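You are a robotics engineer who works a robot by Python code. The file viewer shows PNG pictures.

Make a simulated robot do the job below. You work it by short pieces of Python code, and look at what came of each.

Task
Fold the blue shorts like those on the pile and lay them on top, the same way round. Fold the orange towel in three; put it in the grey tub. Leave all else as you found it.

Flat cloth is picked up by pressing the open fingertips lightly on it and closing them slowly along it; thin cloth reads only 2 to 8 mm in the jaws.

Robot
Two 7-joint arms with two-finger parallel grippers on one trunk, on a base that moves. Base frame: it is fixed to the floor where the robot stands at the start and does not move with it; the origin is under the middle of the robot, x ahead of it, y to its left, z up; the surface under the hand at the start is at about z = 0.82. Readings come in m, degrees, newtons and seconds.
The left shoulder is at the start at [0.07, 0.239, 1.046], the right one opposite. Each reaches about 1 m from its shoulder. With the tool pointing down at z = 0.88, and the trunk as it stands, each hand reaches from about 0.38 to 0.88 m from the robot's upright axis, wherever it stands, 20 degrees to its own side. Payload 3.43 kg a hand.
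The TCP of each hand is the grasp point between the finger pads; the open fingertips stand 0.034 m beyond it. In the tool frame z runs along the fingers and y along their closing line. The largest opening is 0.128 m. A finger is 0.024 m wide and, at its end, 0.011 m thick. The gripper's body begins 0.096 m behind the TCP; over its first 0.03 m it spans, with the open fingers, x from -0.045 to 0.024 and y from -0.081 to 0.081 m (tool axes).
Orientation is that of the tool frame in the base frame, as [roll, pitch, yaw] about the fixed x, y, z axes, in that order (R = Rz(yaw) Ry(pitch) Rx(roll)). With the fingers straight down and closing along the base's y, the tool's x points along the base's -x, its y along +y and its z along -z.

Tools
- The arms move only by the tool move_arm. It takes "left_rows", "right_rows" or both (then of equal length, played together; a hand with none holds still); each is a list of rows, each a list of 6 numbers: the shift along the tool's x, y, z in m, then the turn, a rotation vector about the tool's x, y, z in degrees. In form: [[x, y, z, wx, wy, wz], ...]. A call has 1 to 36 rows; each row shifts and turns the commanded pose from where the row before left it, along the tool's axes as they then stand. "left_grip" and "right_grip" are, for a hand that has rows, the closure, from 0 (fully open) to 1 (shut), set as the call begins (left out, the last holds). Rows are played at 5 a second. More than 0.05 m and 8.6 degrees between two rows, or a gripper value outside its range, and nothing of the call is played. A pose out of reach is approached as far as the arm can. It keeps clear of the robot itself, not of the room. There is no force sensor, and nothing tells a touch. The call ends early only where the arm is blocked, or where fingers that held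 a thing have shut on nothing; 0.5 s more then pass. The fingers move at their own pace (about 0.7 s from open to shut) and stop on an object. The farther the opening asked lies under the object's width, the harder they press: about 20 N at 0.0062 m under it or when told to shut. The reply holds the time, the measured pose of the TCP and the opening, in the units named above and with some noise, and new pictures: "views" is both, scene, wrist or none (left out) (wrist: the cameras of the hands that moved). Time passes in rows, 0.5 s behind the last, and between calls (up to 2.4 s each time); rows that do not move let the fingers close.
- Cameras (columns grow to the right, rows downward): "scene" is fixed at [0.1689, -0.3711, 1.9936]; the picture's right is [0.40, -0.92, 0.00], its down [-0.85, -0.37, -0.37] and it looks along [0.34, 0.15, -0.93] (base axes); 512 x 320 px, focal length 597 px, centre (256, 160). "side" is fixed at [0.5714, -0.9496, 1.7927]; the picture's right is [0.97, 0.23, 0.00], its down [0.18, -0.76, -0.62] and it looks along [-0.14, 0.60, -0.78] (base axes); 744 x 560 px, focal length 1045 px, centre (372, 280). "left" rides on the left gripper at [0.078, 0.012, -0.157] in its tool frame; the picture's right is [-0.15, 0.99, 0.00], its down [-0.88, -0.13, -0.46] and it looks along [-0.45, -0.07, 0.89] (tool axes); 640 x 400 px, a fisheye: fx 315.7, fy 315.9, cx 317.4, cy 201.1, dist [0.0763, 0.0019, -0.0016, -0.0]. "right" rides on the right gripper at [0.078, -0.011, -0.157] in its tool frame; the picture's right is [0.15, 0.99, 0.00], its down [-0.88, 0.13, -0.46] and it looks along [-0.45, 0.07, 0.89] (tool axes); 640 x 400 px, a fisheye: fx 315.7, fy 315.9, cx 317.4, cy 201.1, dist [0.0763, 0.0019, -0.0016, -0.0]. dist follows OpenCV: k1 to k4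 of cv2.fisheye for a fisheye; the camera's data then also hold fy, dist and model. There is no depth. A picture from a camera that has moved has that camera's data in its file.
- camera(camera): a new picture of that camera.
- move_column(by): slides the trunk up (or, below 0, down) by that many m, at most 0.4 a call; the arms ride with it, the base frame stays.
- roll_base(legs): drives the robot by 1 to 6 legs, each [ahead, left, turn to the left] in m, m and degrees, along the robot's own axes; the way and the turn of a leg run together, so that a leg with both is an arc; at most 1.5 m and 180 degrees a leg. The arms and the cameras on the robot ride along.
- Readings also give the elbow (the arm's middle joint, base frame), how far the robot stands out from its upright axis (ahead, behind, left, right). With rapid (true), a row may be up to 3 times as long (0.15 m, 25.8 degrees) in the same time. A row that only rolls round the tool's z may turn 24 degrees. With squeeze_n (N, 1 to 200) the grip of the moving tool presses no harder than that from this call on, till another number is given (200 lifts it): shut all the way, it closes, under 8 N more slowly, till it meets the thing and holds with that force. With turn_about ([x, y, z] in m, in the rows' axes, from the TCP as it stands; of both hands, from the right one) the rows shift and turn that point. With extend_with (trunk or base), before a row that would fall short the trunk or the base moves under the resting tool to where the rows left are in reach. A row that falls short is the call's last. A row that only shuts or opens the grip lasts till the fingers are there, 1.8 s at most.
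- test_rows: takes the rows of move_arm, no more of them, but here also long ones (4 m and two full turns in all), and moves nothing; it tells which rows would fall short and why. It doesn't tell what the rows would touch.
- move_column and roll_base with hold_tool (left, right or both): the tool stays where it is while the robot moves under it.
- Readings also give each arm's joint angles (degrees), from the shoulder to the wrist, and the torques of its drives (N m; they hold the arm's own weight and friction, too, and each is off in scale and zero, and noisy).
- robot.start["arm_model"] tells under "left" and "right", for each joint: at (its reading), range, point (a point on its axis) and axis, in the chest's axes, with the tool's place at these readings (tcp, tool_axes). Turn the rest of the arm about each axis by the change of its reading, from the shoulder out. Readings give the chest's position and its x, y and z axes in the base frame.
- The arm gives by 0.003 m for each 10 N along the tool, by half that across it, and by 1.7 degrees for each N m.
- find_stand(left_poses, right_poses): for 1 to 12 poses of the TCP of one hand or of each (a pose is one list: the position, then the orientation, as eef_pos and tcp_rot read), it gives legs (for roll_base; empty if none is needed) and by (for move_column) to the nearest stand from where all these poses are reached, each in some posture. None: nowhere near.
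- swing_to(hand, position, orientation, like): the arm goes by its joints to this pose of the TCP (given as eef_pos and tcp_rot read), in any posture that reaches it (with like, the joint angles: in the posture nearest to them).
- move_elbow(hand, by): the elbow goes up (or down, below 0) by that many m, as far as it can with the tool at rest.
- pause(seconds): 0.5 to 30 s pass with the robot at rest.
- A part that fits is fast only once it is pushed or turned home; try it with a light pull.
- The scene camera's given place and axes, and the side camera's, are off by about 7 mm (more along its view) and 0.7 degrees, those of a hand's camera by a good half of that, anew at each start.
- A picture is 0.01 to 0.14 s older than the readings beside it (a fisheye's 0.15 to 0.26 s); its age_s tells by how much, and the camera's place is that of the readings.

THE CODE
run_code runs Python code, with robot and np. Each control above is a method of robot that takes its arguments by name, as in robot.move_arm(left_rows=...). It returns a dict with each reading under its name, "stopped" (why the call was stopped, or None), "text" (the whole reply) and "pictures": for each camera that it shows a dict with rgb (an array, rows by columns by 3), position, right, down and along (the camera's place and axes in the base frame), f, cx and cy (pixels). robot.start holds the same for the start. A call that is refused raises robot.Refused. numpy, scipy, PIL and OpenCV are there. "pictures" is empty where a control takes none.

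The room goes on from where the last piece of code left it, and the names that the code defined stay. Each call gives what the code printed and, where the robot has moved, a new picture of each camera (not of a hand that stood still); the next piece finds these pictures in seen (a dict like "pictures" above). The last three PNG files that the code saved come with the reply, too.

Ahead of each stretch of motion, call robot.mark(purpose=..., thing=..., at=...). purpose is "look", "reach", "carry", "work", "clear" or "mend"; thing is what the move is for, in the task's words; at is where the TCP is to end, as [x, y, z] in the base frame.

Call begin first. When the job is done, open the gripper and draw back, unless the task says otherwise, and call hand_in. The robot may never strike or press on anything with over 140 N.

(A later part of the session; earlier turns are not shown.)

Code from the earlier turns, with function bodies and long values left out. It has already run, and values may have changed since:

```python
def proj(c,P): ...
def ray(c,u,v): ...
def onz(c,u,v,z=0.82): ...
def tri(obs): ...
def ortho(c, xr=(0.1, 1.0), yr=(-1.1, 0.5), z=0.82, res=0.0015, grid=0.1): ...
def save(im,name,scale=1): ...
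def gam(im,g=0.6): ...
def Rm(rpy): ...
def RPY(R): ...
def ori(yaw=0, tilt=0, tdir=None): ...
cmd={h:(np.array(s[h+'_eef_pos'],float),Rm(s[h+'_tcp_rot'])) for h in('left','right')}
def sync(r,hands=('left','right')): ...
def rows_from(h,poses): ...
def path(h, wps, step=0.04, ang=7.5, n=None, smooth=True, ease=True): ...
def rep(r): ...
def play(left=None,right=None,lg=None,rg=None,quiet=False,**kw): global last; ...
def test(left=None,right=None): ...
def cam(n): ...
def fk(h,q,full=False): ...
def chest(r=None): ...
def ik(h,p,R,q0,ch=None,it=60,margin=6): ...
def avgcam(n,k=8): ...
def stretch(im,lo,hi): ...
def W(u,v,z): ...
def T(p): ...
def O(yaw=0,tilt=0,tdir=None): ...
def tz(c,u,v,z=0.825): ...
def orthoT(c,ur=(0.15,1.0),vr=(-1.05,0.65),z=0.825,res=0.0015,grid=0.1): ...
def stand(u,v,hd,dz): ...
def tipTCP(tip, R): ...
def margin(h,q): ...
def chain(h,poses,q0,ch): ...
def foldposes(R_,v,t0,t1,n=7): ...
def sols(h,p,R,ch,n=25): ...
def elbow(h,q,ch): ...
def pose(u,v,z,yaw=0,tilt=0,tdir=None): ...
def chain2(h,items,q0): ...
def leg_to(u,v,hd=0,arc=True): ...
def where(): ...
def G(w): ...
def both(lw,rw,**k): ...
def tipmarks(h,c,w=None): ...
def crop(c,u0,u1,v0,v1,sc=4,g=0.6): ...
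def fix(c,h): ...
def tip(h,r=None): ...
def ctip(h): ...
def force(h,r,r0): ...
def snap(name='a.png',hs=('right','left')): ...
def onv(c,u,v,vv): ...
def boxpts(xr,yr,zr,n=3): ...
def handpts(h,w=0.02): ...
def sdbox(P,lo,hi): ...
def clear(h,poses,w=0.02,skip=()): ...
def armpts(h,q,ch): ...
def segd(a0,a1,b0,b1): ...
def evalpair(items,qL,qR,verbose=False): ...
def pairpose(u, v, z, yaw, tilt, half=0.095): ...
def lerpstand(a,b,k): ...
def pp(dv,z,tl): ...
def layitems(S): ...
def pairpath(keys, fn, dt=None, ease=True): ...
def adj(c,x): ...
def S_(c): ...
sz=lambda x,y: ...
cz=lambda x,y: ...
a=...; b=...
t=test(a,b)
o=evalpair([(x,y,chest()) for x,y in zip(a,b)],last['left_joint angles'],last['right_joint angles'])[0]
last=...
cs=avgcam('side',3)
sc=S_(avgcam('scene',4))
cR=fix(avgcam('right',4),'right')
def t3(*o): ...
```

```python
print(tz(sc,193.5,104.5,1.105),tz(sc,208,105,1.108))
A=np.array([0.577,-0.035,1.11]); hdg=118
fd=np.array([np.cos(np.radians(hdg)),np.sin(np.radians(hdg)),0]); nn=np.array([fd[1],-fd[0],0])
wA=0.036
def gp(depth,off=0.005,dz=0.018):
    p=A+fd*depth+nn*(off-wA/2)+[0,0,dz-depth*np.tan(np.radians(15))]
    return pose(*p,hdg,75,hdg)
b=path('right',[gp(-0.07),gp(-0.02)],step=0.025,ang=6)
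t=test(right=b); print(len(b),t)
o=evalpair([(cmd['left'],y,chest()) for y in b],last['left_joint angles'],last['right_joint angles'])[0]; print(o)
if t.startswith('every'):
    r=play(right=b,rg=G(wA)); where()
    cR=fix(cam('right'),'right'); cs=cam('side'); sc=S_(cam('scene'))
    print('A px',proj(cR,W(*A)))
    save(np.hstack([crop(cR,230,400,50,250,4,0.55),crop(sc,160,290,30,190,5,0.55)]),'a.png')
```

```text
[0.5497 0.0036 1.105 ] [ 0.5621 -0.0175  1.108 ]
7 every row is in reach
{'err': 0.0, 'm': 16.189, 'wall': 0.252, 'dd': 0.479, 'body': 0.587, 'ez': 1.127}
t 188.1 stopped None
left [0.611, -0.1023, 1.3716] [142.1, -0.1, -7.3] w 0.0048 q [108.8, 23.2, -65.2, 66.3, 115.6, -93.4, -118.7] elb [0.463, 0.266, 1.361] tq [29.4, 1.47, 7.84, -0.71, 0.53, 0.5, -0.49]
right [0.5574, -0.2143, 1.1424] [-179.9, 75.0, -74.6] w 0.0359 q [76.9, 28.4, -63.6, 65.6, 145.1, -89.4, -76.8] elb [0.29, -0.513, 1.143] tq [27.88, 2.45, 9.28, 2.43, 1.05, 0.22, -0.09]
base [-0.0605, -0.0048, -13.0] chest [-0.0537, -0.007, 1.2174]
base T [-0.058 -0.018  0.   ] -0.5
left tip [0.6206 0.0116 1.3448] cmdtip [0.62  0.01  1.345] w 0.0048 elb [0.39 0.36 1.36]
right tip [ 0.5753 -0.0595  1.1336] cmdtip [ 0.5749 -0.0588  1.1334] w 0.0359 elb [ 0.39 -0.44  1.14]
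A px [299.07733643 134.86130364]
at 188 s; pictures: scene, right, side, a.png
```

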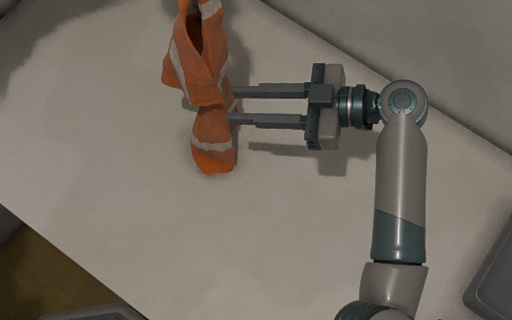

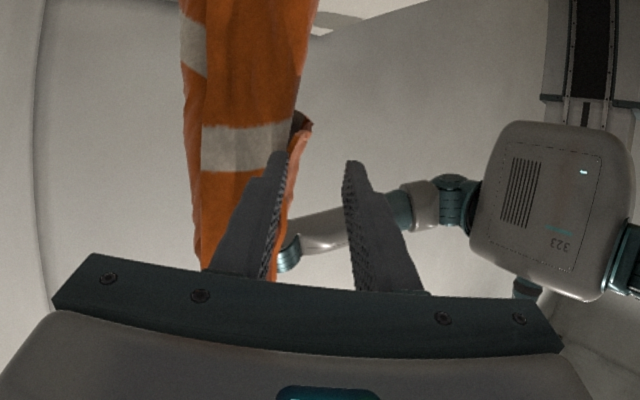

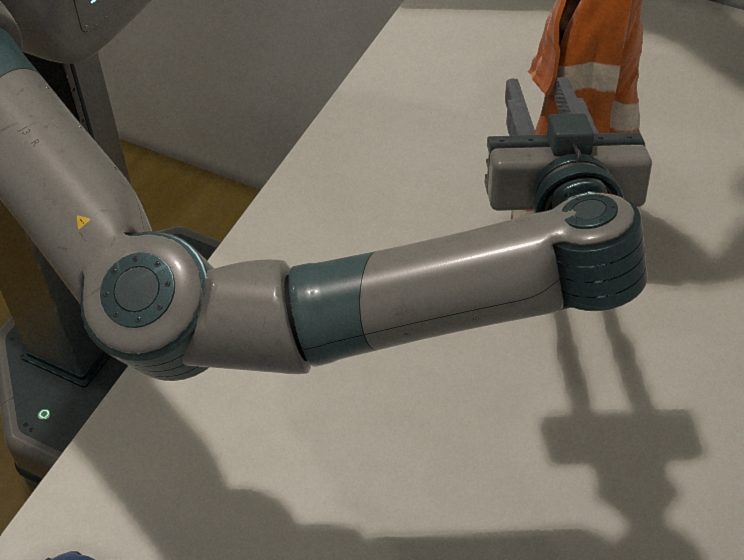

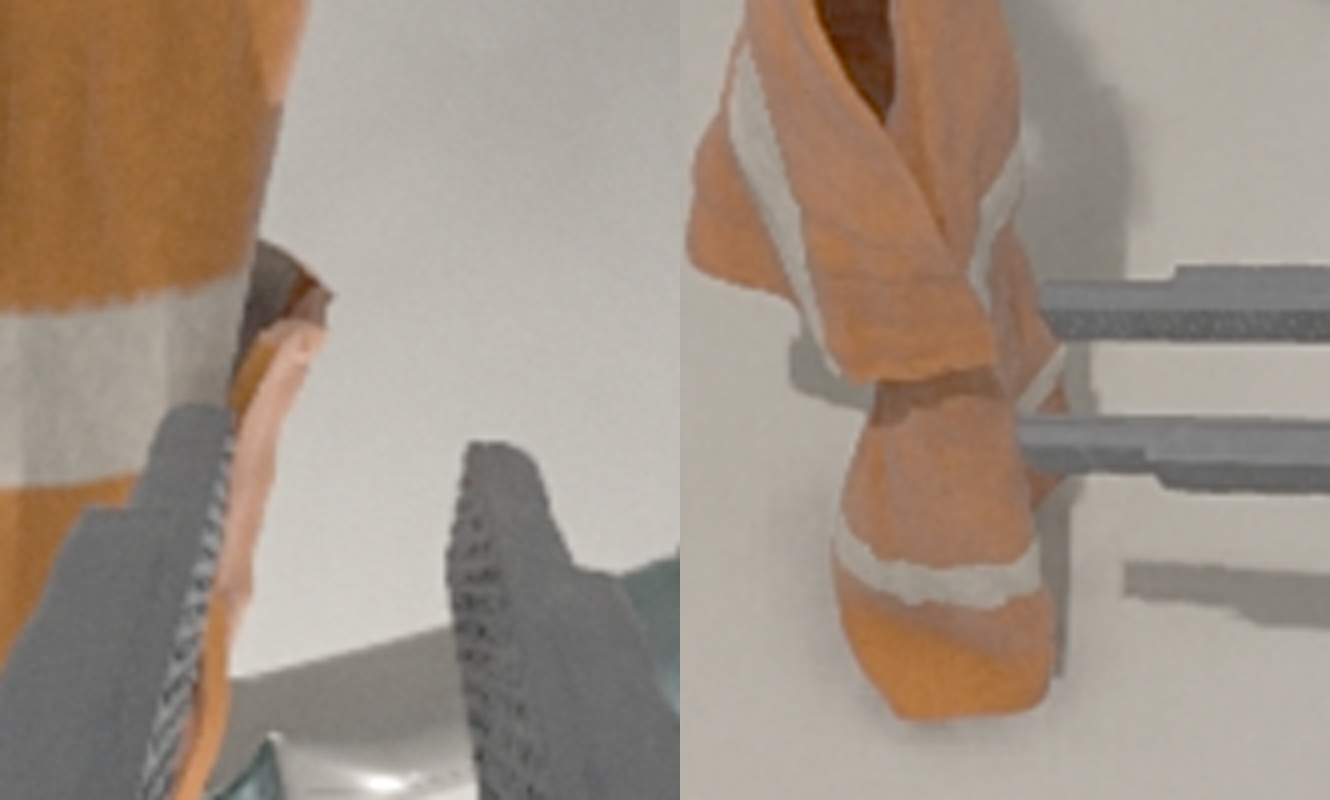

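```python
b=path('right',[gp(-0.008,0.011),gp(0.012,0.011),gp(0.02,0.0),gp(0.034,-0.006)],step=0.008,ang=6)
r=play(right=b); where()
cR=fix(cam('right'),'right'); cs=cam('side'); sc=S_(cam('scene'))
save(np.hstack([crop(cR,230,400,50,250,4,0.55),crop(sc,150,280,30,190,5,0.55)]),'a.png')
```

```text
t 190.4 stopped None
left [0.6111, -0.1021, 1.3716] [142.1, -0.1, -7.3] w 0.0048 q [108.9, 23.1, -65.2, 66.1, 115.6, -93.5, -118.7] elb [0.463, 0.265, 1.361] tq [28.84, 0.69, 7.8, -0.64, 0.45, 0.43, -0.38]
right [0.5329, -0.165, 1.1278] [180.0, 75.0, -74.7] w 0.0359 q [74.3, 29.0, -64.5, 76.0, 143.9, -80.6, -73.6] elb [0.283, -0.516, 1.125] tq [26.73, 2.04, 10.35, 2.53, 0.97, 0.45, 0.01]
base [-0.0605, -0.0048, -13.0] chest [-0.0538, -0.0068, 1.2165]
base T [-0.058 -0.018  0.   ] -0.5
left tip [0.6207 0.0118 1.3448] cmdtip [0.62  0.01  1.345] w 0.0048 elb [0.39 0.36 1.36]
right tip [ 0.5407 -0.0167  1.119 ] cmdtip [ 0.5398 -0.0162  1.1189] w 0.0359 elb [ 0.39 -0.44  1.12]
at 192 s; pictures: scene, right, side, a.png
```

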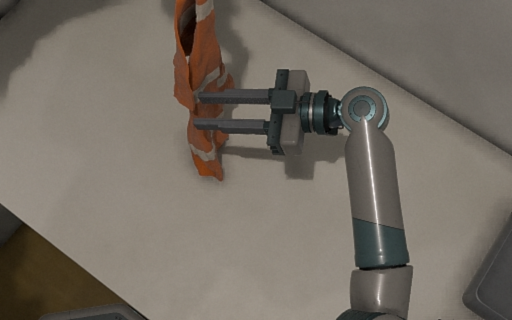

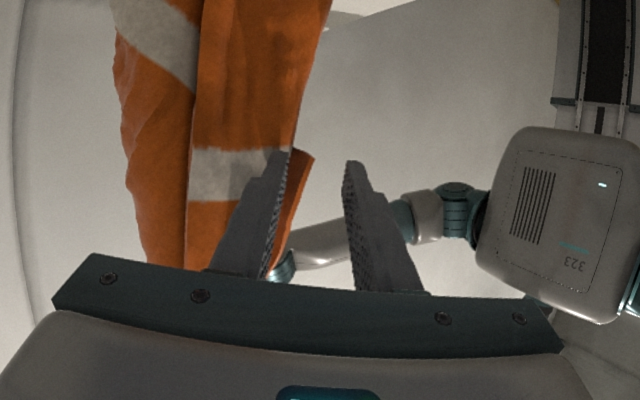

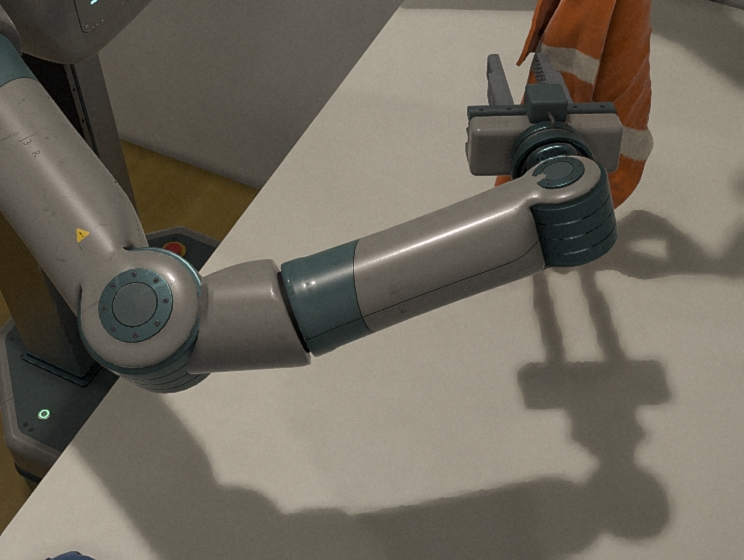

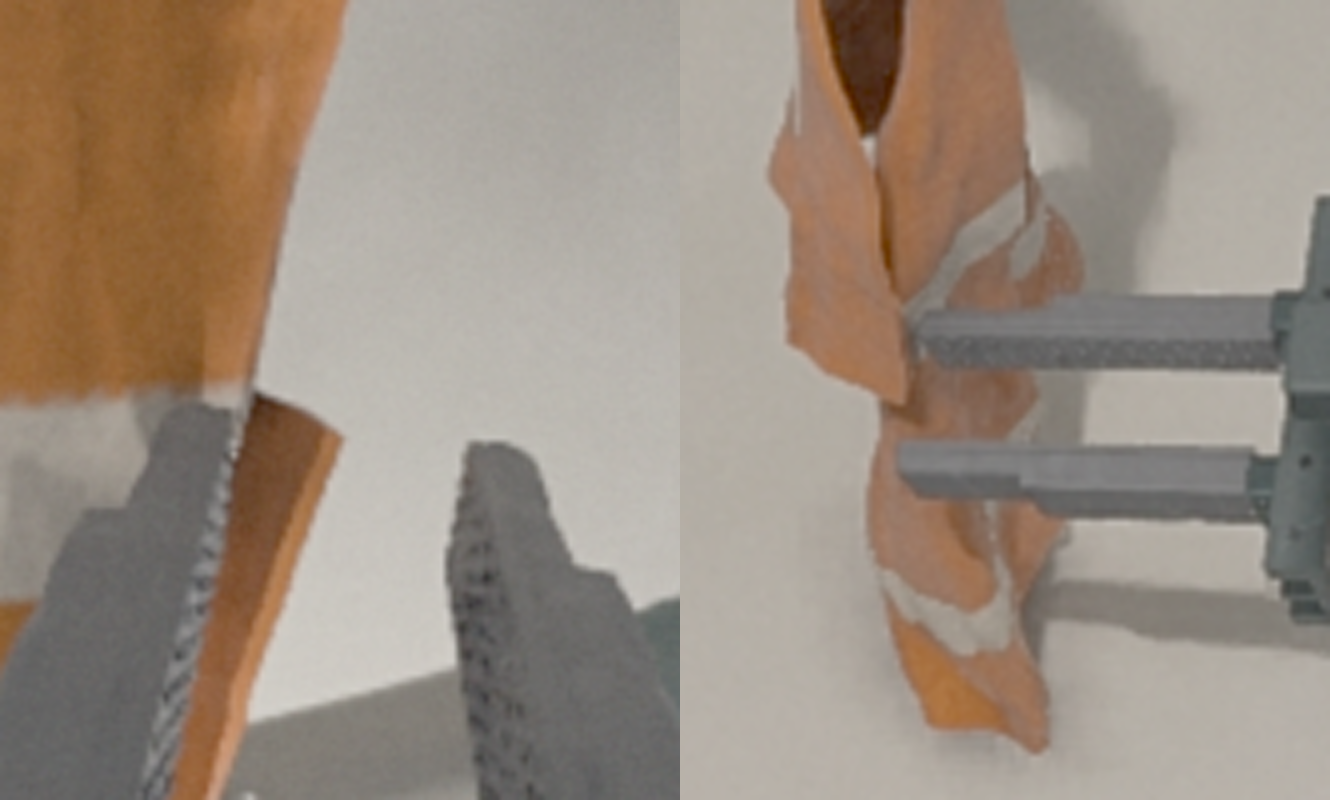

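```python
cR=fix(avgcam('right',3),'right'); cs=avgcam('side',3); sc=S_(avgcam('scene',3))
save(np.hstack([crop(cR,250,380,110,250,5,0.55),crop(sc,160,230,60,130,10,0.55)]),'a.png')
save(crop(cs,480,600,0,110,8,0.55),'b.png')
print(t3((cs,518,66),(sc,195,110.4),(cR,315.5,159)))
print(t3((sc,171.5,98),(cR,293,148)), tz(sc,171.5,98,1.11))
for w in(wA,): print([T(cmd['right'][0]+cmd['right'][1].apply([0,y*w/2,0.034])).round(3) for y in(-1,1)])
```

```text
(array([ 0.54 , -0.009,  1.11 ]), array([0.0019, 0.0018, 0.0032]))
(array([0.534, 0.038, 1.108]), array([0.0029, 0.0029])) [0.5359 0.0386 1.11  ]
[array([ 0.556, -0.008,  1.119]), array([ 0.524, -0.025,  1.119])]
at 194 s; pictures: a.png, b.png
```

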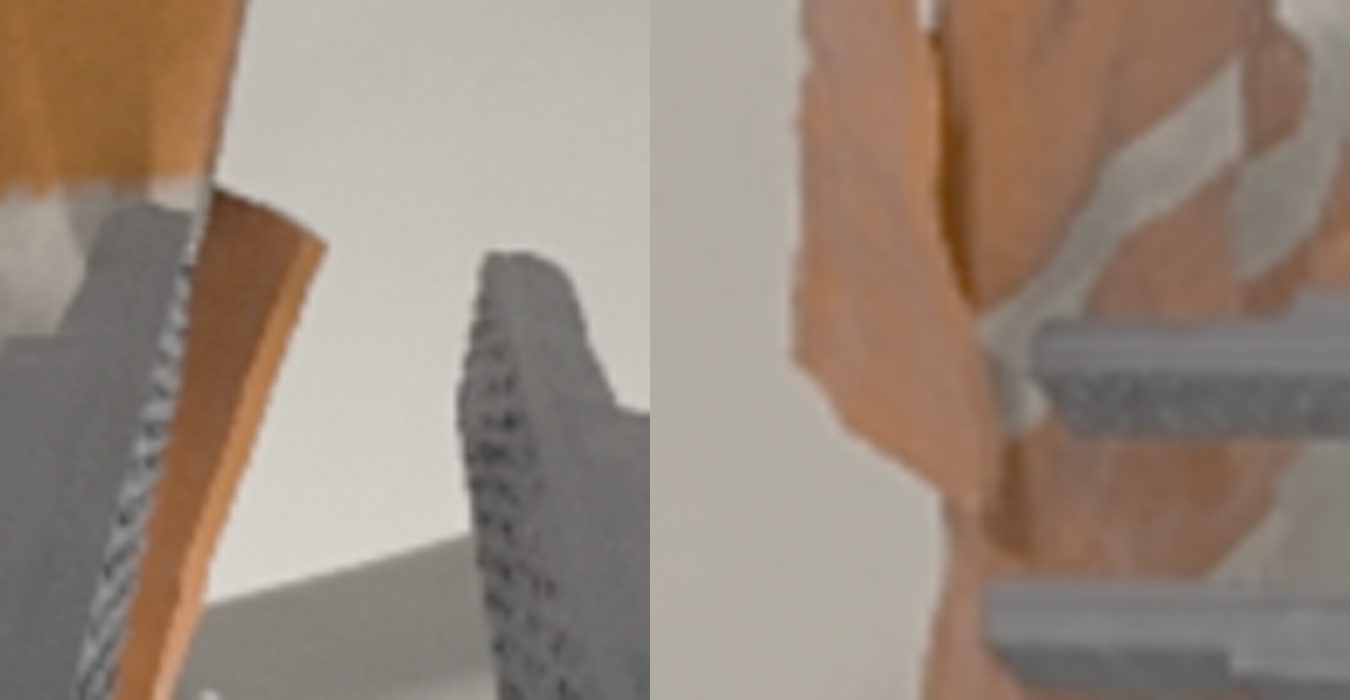

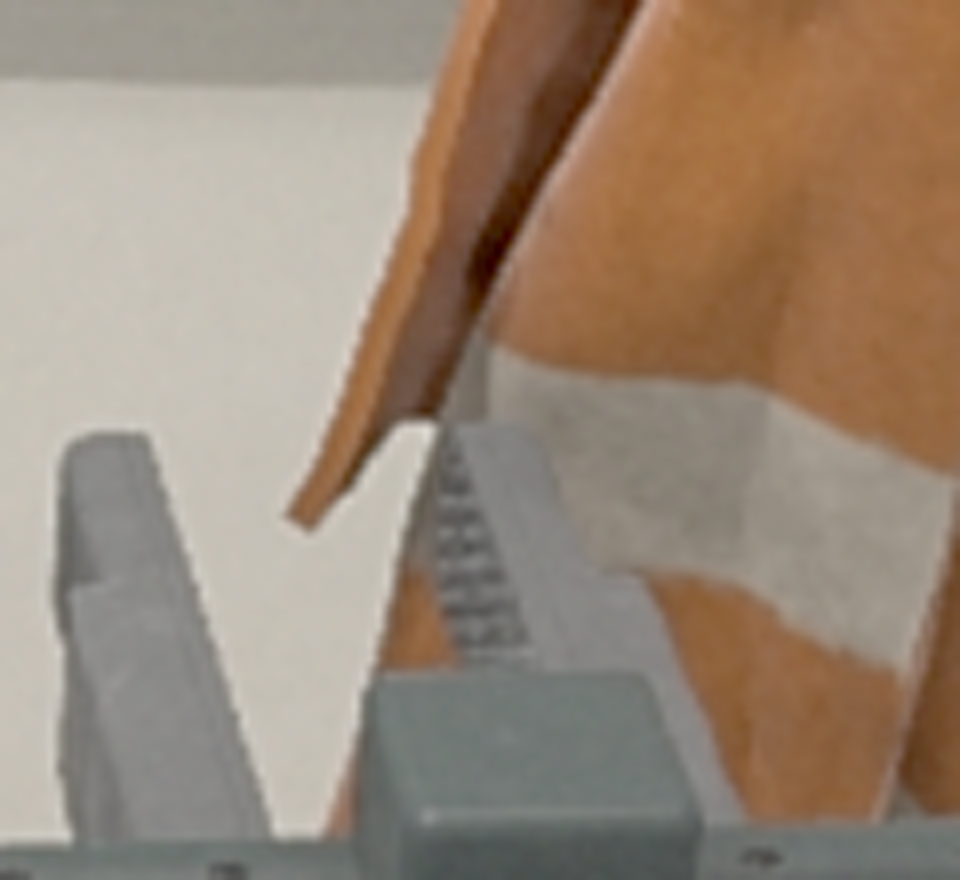

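```python
def gp2(pu,pv,z,hd,tilt=75,w=None):
    w=w or wA; n=np.array([np.sin(np.radians(hd)),-np.cos(np.radians(hd))])
    return pose(pu-n[0]*w/2,pv-n[1]*w/2,z,hd,tilt,hd)
b=path('right',[gp2(0.549,-0.013,1.122,110),gp2(0.540,-0.011,1.124,102)],step=0.006,ang=5)
r=play(right=b); where()
def look3():
    global cR,cs,sc
    cR=fix(cam('right'),'right'); cs=cam('side'); sc=S_(cam('scene'))
    save(np.hstack([crop(cR,250,390,100,260,5,0.55),crop(sc,150,230,55,135,10,0.55)]),'a.png')
    save(crop(cs,470,610,0,120,7,0.55),'b.png')
look3()
```

```text
t 195.4 stopped None
left [0.6109, -0.1025, 1.3716] [142.1, -0.1, -7.3] w 0.0048 q [108.8, 23.1, -65.2, 66.1, 115.5, -93.4, -118.7] elb [0.463, 0.265, 1.361] tq [28.64, 0.55, 8.18, -1.66, 0.42, 0.56, -0.52]
right [0.5067, -0.1614, 1.1329] [179.2, 74.9, -91.6] w 0.0359 q [71.5, 39.6, -64.8, 97.1, 137.9, -57.0, -61.1] elb [0.226, -0.573, 1.12] tq [23.57, 2.95, 10.92, 1.55, 0.77, 0.49, -0.05]
base [-0.0605, -0.0048, -13.0] chest [-0.0543, -0.0071, 1.2172]
base T [-0.058 -0.018  0.   ] -0.5
left tip [0.6205 0.0114 1.3448] cmdtip [0.62  0.01  1.345] w 0.0048 elb [0.39 0.36 1.36]
right tip [ 0.5229 -0.0158  1.124 ] cmdtip [ 0.5224 -0.0147  1.124 ] w 0.0359 elb [ 0.34 -0.51  1.12]
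at 197 s; pictures: scene, right, side, a.png, b.png
```

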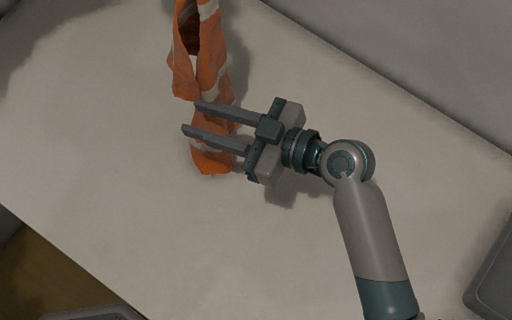

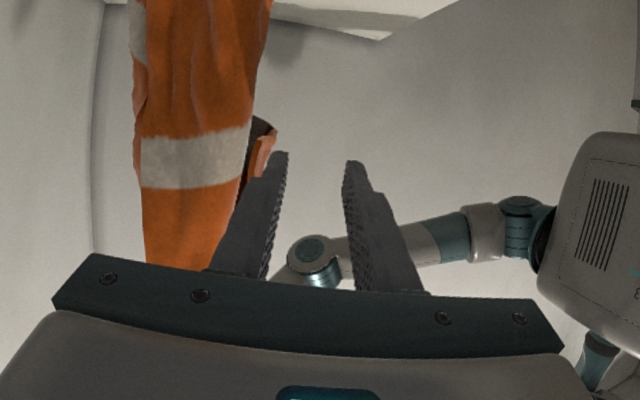

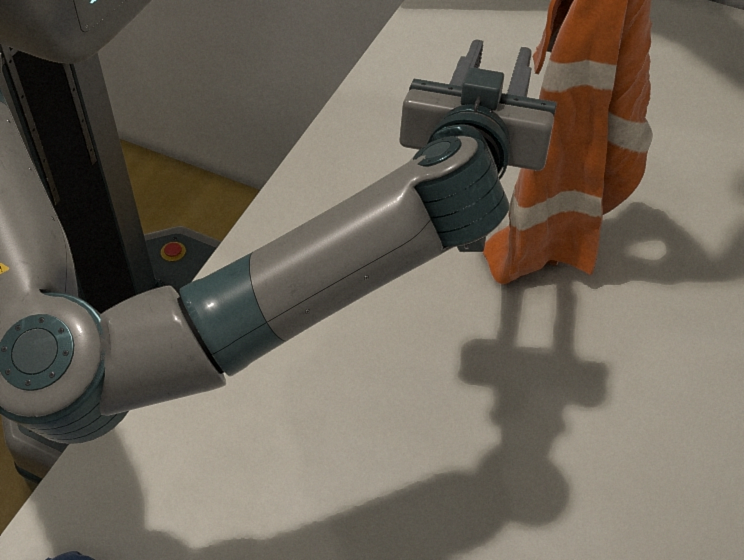

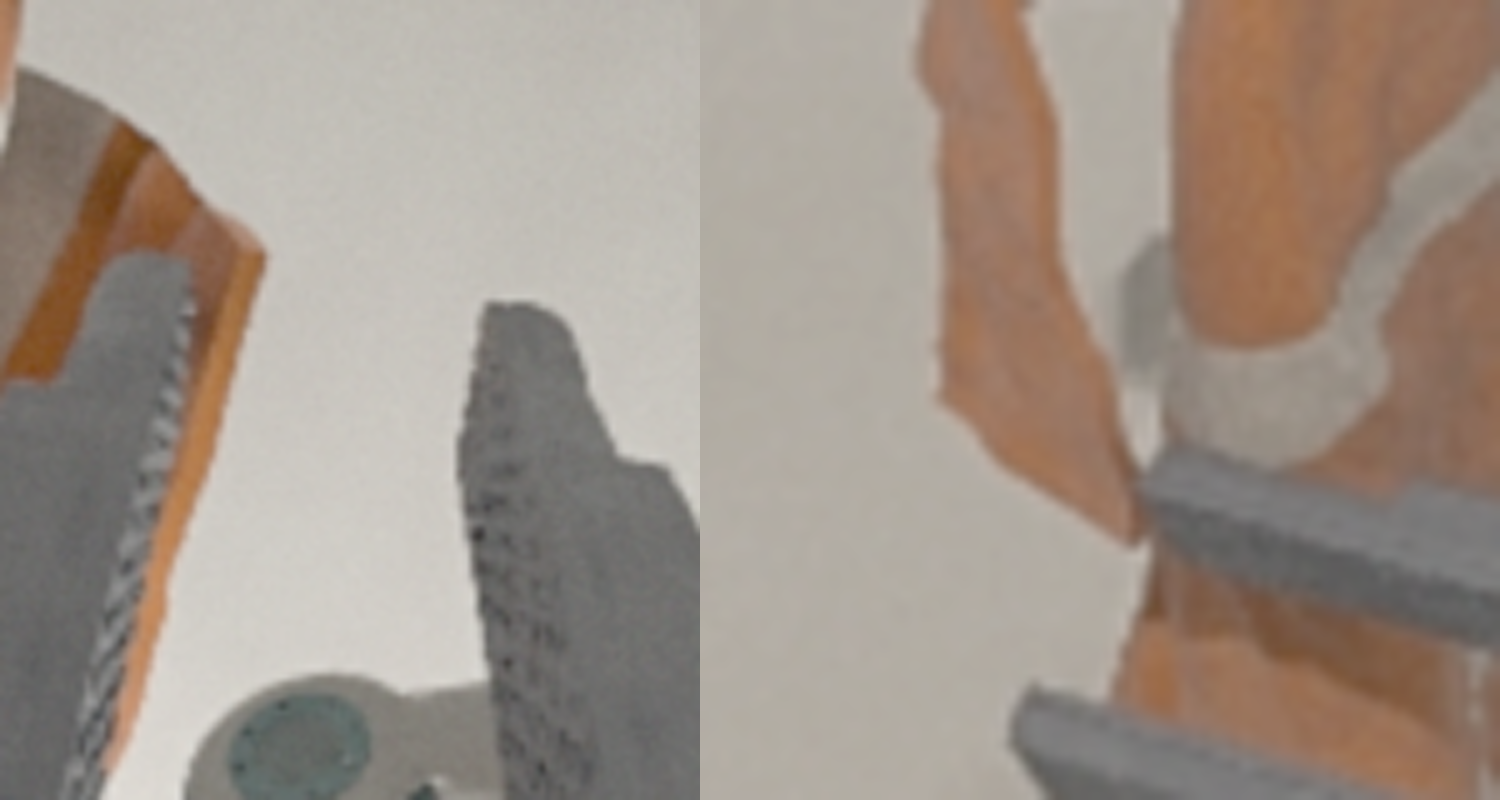

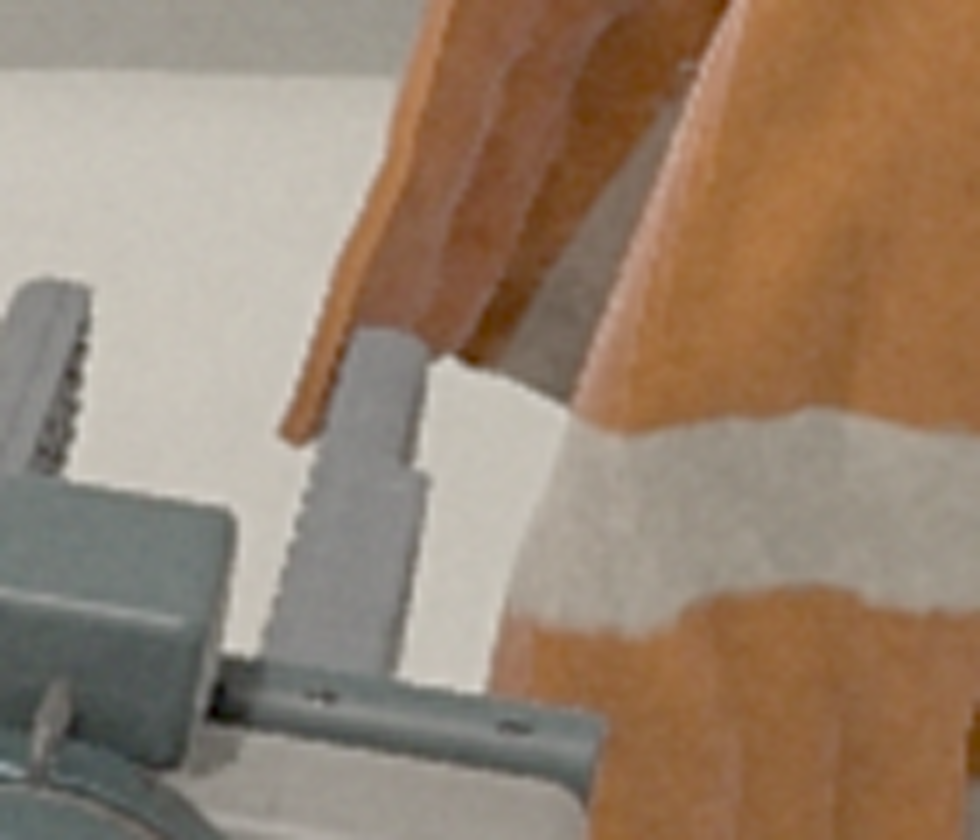

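```python
r=robot.pause(seconds=2.5); last=r
cR=fix(cam('right'),'right'); cs=cam('side'); sc=S_(cam('scene'))
save(np.hstack([crop(cR,200,340,90,250,5,0.55),crop(sc,160,240,55,135,10,0.55)]),'a.png')
save(crop(cs,480,620,0,120,7,0.55),'b.png')
```

```text
at 202 s; pictures: scene, side, a.png, b.png
```

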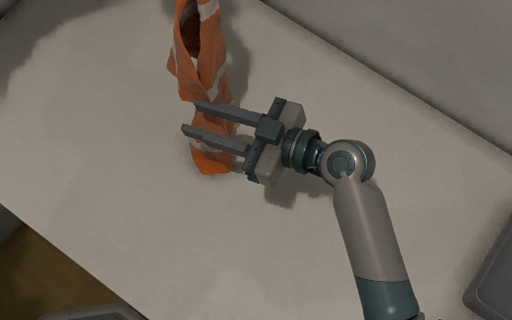

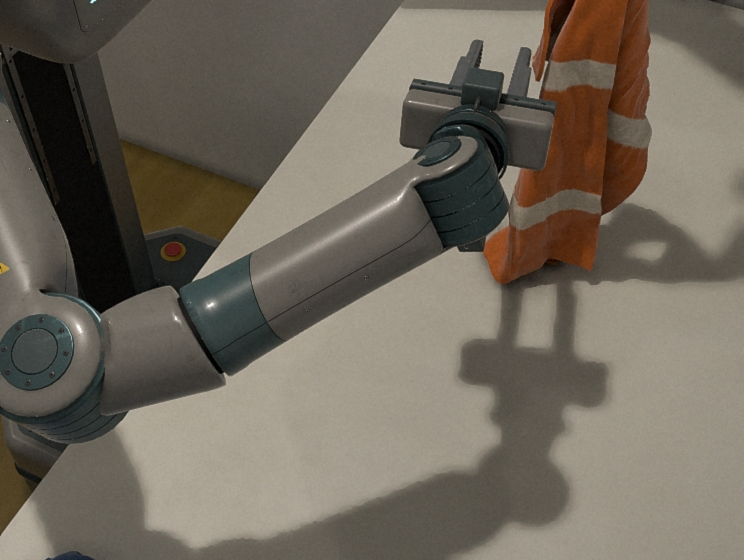

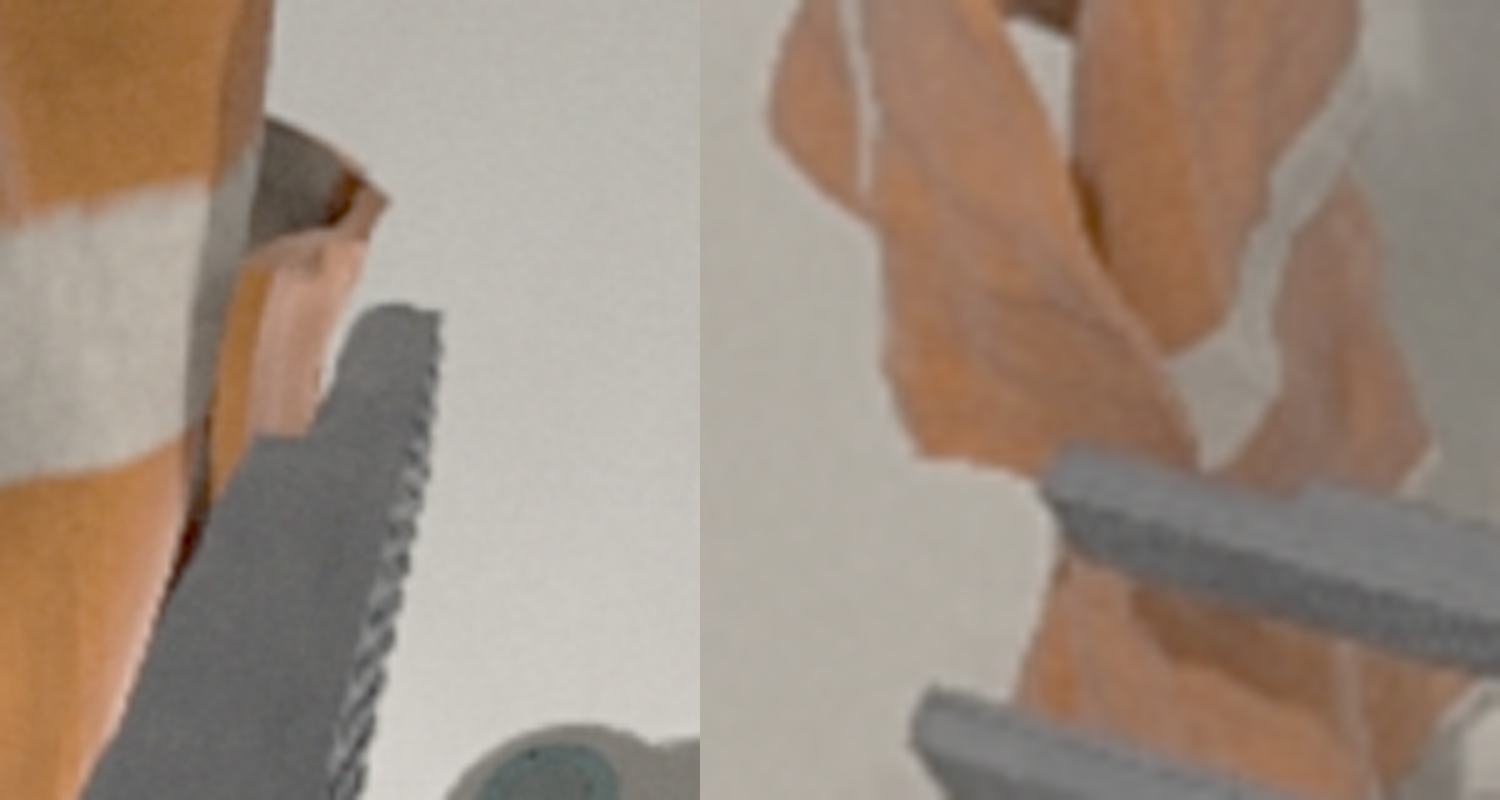

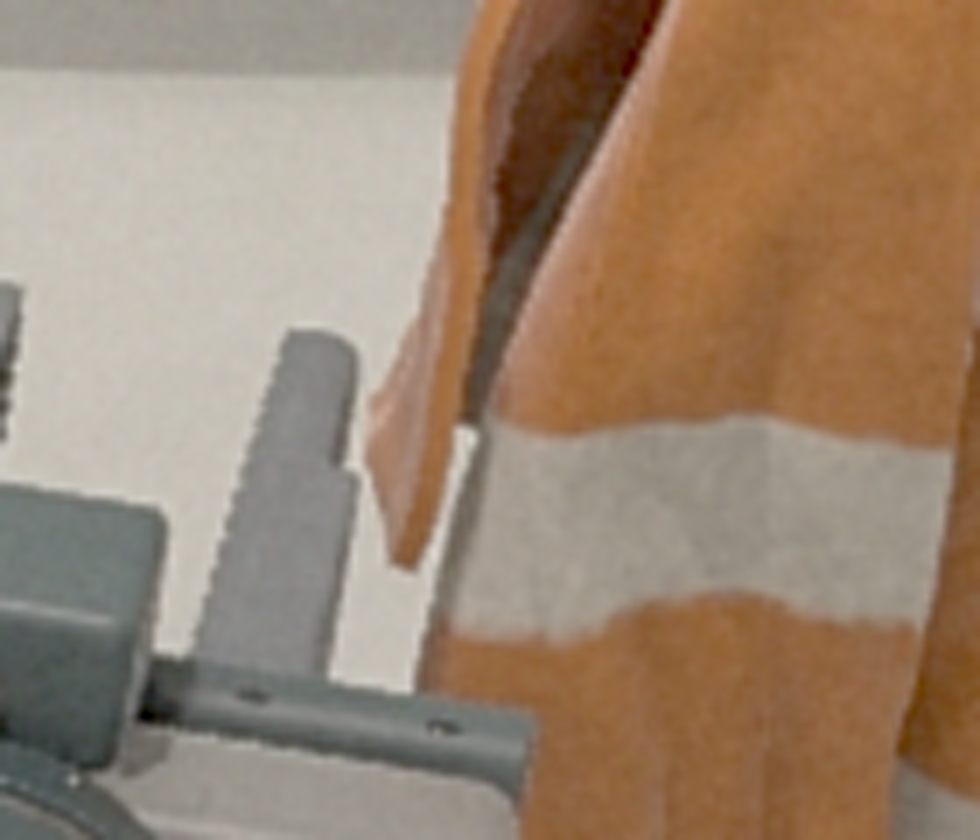

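```python
cs=avgcam('side',3); sc=S_(avgcam('scene',4)); cR=fix(avgcam('right',2),'right')
save(np.hstack([crop(cs,510,610,0,100,8,0.55),crop(sc,155,235,10,110,8,0.55)]),'a.png')
save(crop(cR,180,340,100,280,5,0.55),'b.png')
print(t3((cs,538,81.5),(cR,250,143.5)))
```

```text
(array([ 0.567, -0.021,  1.109]), array([0.0005, 0.0005]))
at 202 s; pictures: a.png, b.png
```

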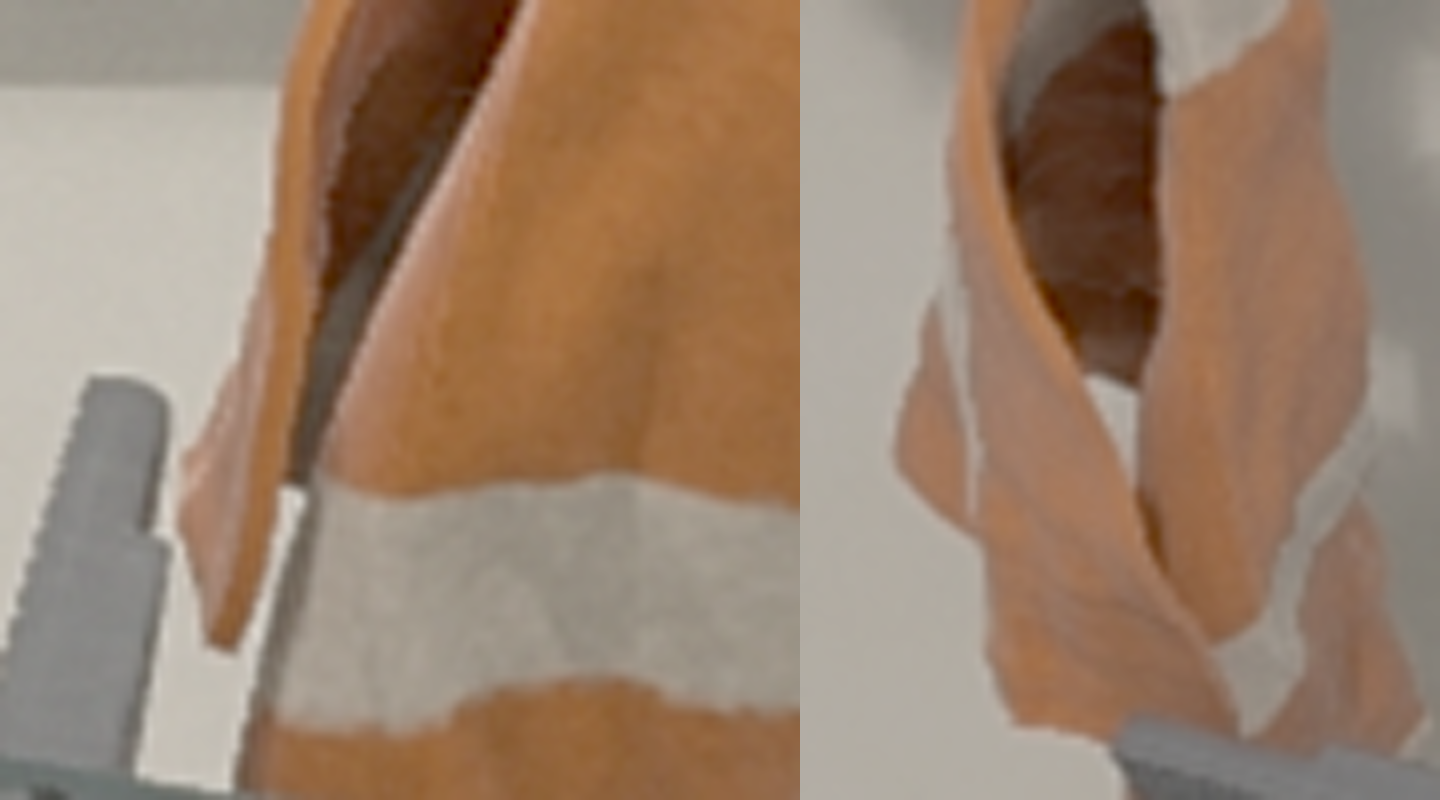

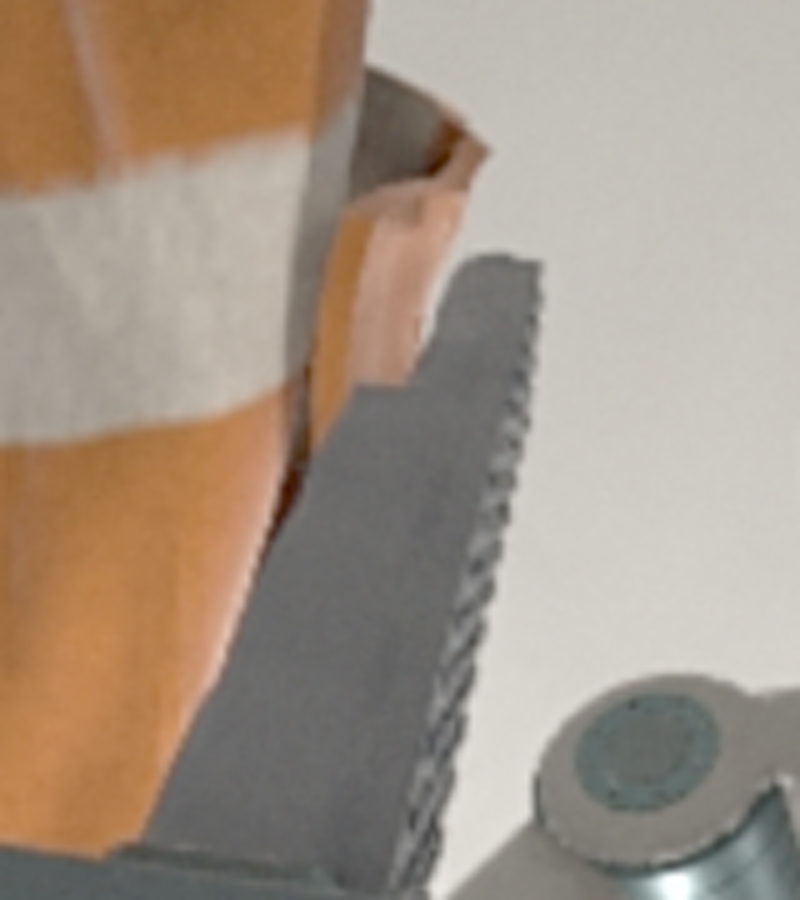

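```python
def curve(ca,pa,cb,pb):
    pb=np.array(pb,float); t=np.linspace(0,len(pb)-1,200); B=np.stack([np.interp(t,range(len(pb)),pb[:,k]) for k in(0,1)],1)
    for p in pa:
        best=min((tri([(ca,*p),(cb,*q)]) for q in B),key=lambda x:x[1][0]); print('  ',T(best[0]).round(3),round(best[1][0],4))
S8=lambda x,y:(510+x/8-.44,y/8-.44); C8=lambda x,y:(155+(x-800)/8-.44,10+y/8-.44)
print('hem'); curve(cs,[S8(*p) for p in[(238,645),(278,480),(308,320),(312,150),(322,60),(345,5)]],sc,[C8(*p) for p in[(1245,760),(1212,650),(1160,570),(1135,480),(1085,380),(1030,280),(1003,180),(997,100),(1015,30),(1030,0)]])
print('body fold'); curve(cs,[S8(*p) for p in[(270,650),(315,470),(365,330),(445,160),(520,5)]],sc,[C8(*p) for p in[(1200,720),(1160,600),(1140,480),(1145,380),(1165,300),(1165,100),(1145,0)]])
```

```text
hem
   [ 0.567 -0.017  1.107] 0.0001
   [ 0.568 -0.013  1.131] 0.0001
   [ 0.567 -0.009  1.152] 0.0001
   [ 0.564 -0.006  1.173] 0.0001
   [ 0.563 -0.005  1.185] 0.0001
   [ 0.564 -0.003  1.192] 0.0001
body fold
   [ 0.569 -0.004  1.098] 0.0011
   [ 5.690e-01 -1.000e-03  1.124e+00] 0.0001
   [0.572 0.004 1.142] 0.0001
   [0.576 0.009 1.165] 0.0001
   [0.581 0.012 1.188] 0.0
at 202 s; pictures: none, as the robot has not moved
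```

```python
robot.mark(purpose='mend',thing='orange towel (second corner): enter behind the hem higher up',at=gp2(0.558,0.008,1.125,105)[0].tolist())
b=path('right',[gp2(0.545,-0.04,1.145,103),gp2(0.568,-0.04,1.19,105),gp2(0.574,-0.02,1.203,105)],step=0.014,ang=5)
r=play(right=b); where()
cR=fix(cam('right'),'right'); cs=cam('side'); sc=S_(cam('scene'))
save(np.hstack([crop(cR,230,390,40,240,4,0.55),crop(sc,155,245,0,100,8,0.55)]),'a.png')
```

```text
t 204.6 stopped None
left [0.6109, -0.1025, 1.3717] [142.1, -0.1, -7.3] w 0.0048 q [108.9, 23.1, -65.2, 66.0, 115.6, -93.5, -118.7] elb [0.463, 0.265, 1.361] tq [28.75, 1.11, 7.93, -0.97, 0.51, 0.47, -0.45]
right [0.5396, -0.1774, 1.2118] [179.1, 75.0, -88.5] w 0.0359 q [79.5, 34.9, -62.3, 85.4, 142.1, -68.0, -59.9] elb [0.261, -0.552, 1.164] tq [26.62, 1.45, 10.32, 1.37, 0.94, 0.65, 0.07]
base [-0.0605, -0.0048, -13.0] chest [-0.054, -0.0071, 1.2161]
base T [-0.058 -0.018  0.   ] -0.5
left tip [0.6205 0.0114 1.3449] cmdtip [0.62  0.01  1.345] w 0.0048 elb [0.39 0.36 1.36]
right tip [ 0.5567 -0.0247  1.203 ] cmdtip [ 0.5566 -0.0247  1.203 ] w 0.0359 elb [ 0.37 -0.48  1.16]
at 205 s; pictures: scene, right, side, a.png
```

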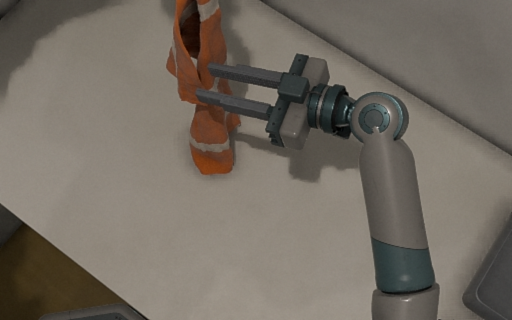

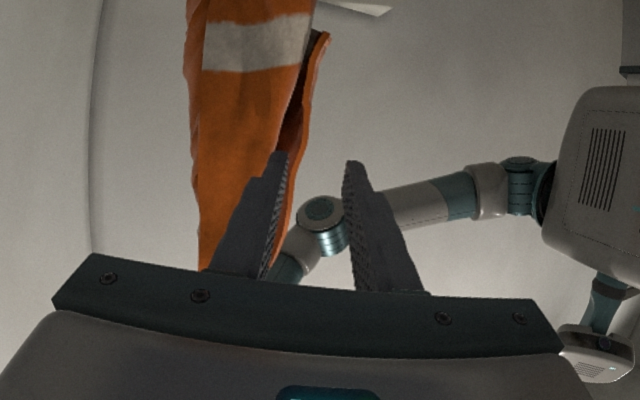

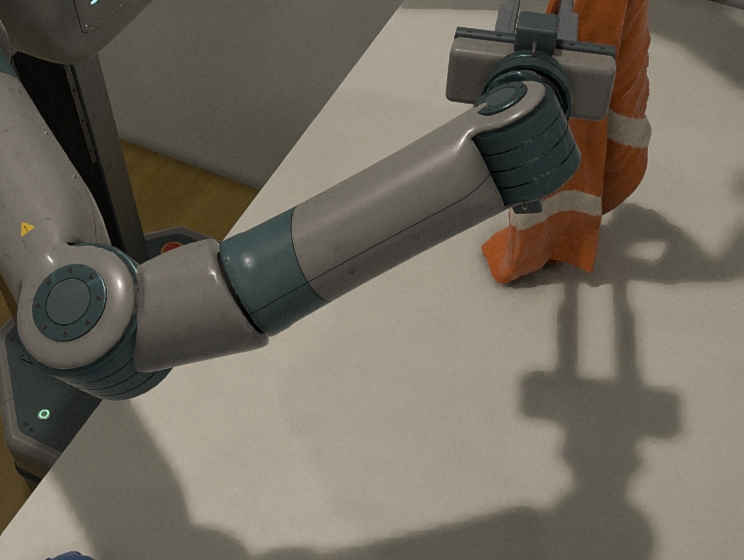

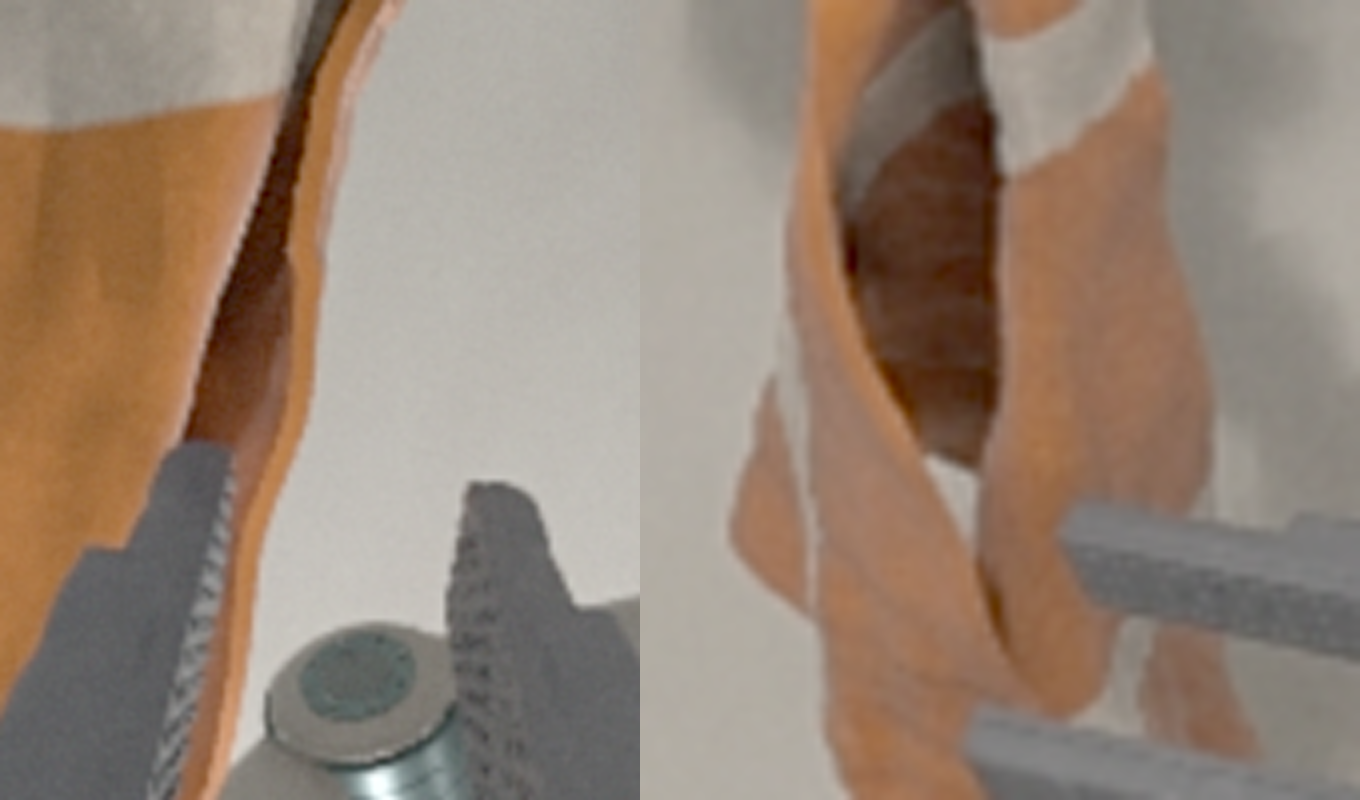

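```python
b=path('right',[gp2(0.568,0.003,1.20,105),gp2(0.562,0.021,1.192,105),gp2(0.556,0.018,1.16,105),gp2(0.548,0.012,1.128,105)],step=0.011,ang=5)
r=play(right=b); where()
cR=fix(cam('right'),'right'); cs=cam('side'); sc=S_(cam('scene'))
save(np.hstack([crop(cR,230,390,70,270,4,0.55),crop(sc,150,240,40,140,8,0.55)]),'a.png')
```

```text
t 207.4 stopped None
left [0.611, -0.1023, 1.3716] [142.1, -0.1, -7.3] w 0.0048 q [108.7, 23.2, -65.2, 66.3, 115.5, -93.3, -118.7] elb [0.463, 0.266, 1.361] tq [29.07, 0.87, 7.59, -1.04, 0.53, 0.45, -0.47]
right [0.5212, -0.1409, 1.1372] [179.1, 75.0, -88.5] w 0.0359 q [72.5, 35.0, -64.5, 92.2, 138.2, -60.6, -62.3] elb [0.252, -0.549, 1.121] tq [24.1, 3.13, 10.56, 1.45, 0.74, 0.58, -0.1]
base [-0.0605, -0.0048, -13.0] chest [-0.054, -0.0069, 1.2178]
base T [-0.058 -0.018  0.   ] -0.5
left tip [0.6206 0.0116 1.3448] cmdtip [0.62  0.01  1.345] w 0.0048 elb [0.39 0.36 1.36]
right tip [0.5309 0.007  1.1284] cmdtip [0.5306 0.0073 1.128 ] w 0.0359 elb [ 0.36 -0.48  1.12]
at 209 s; pictures: scene, right, side, a.png
```

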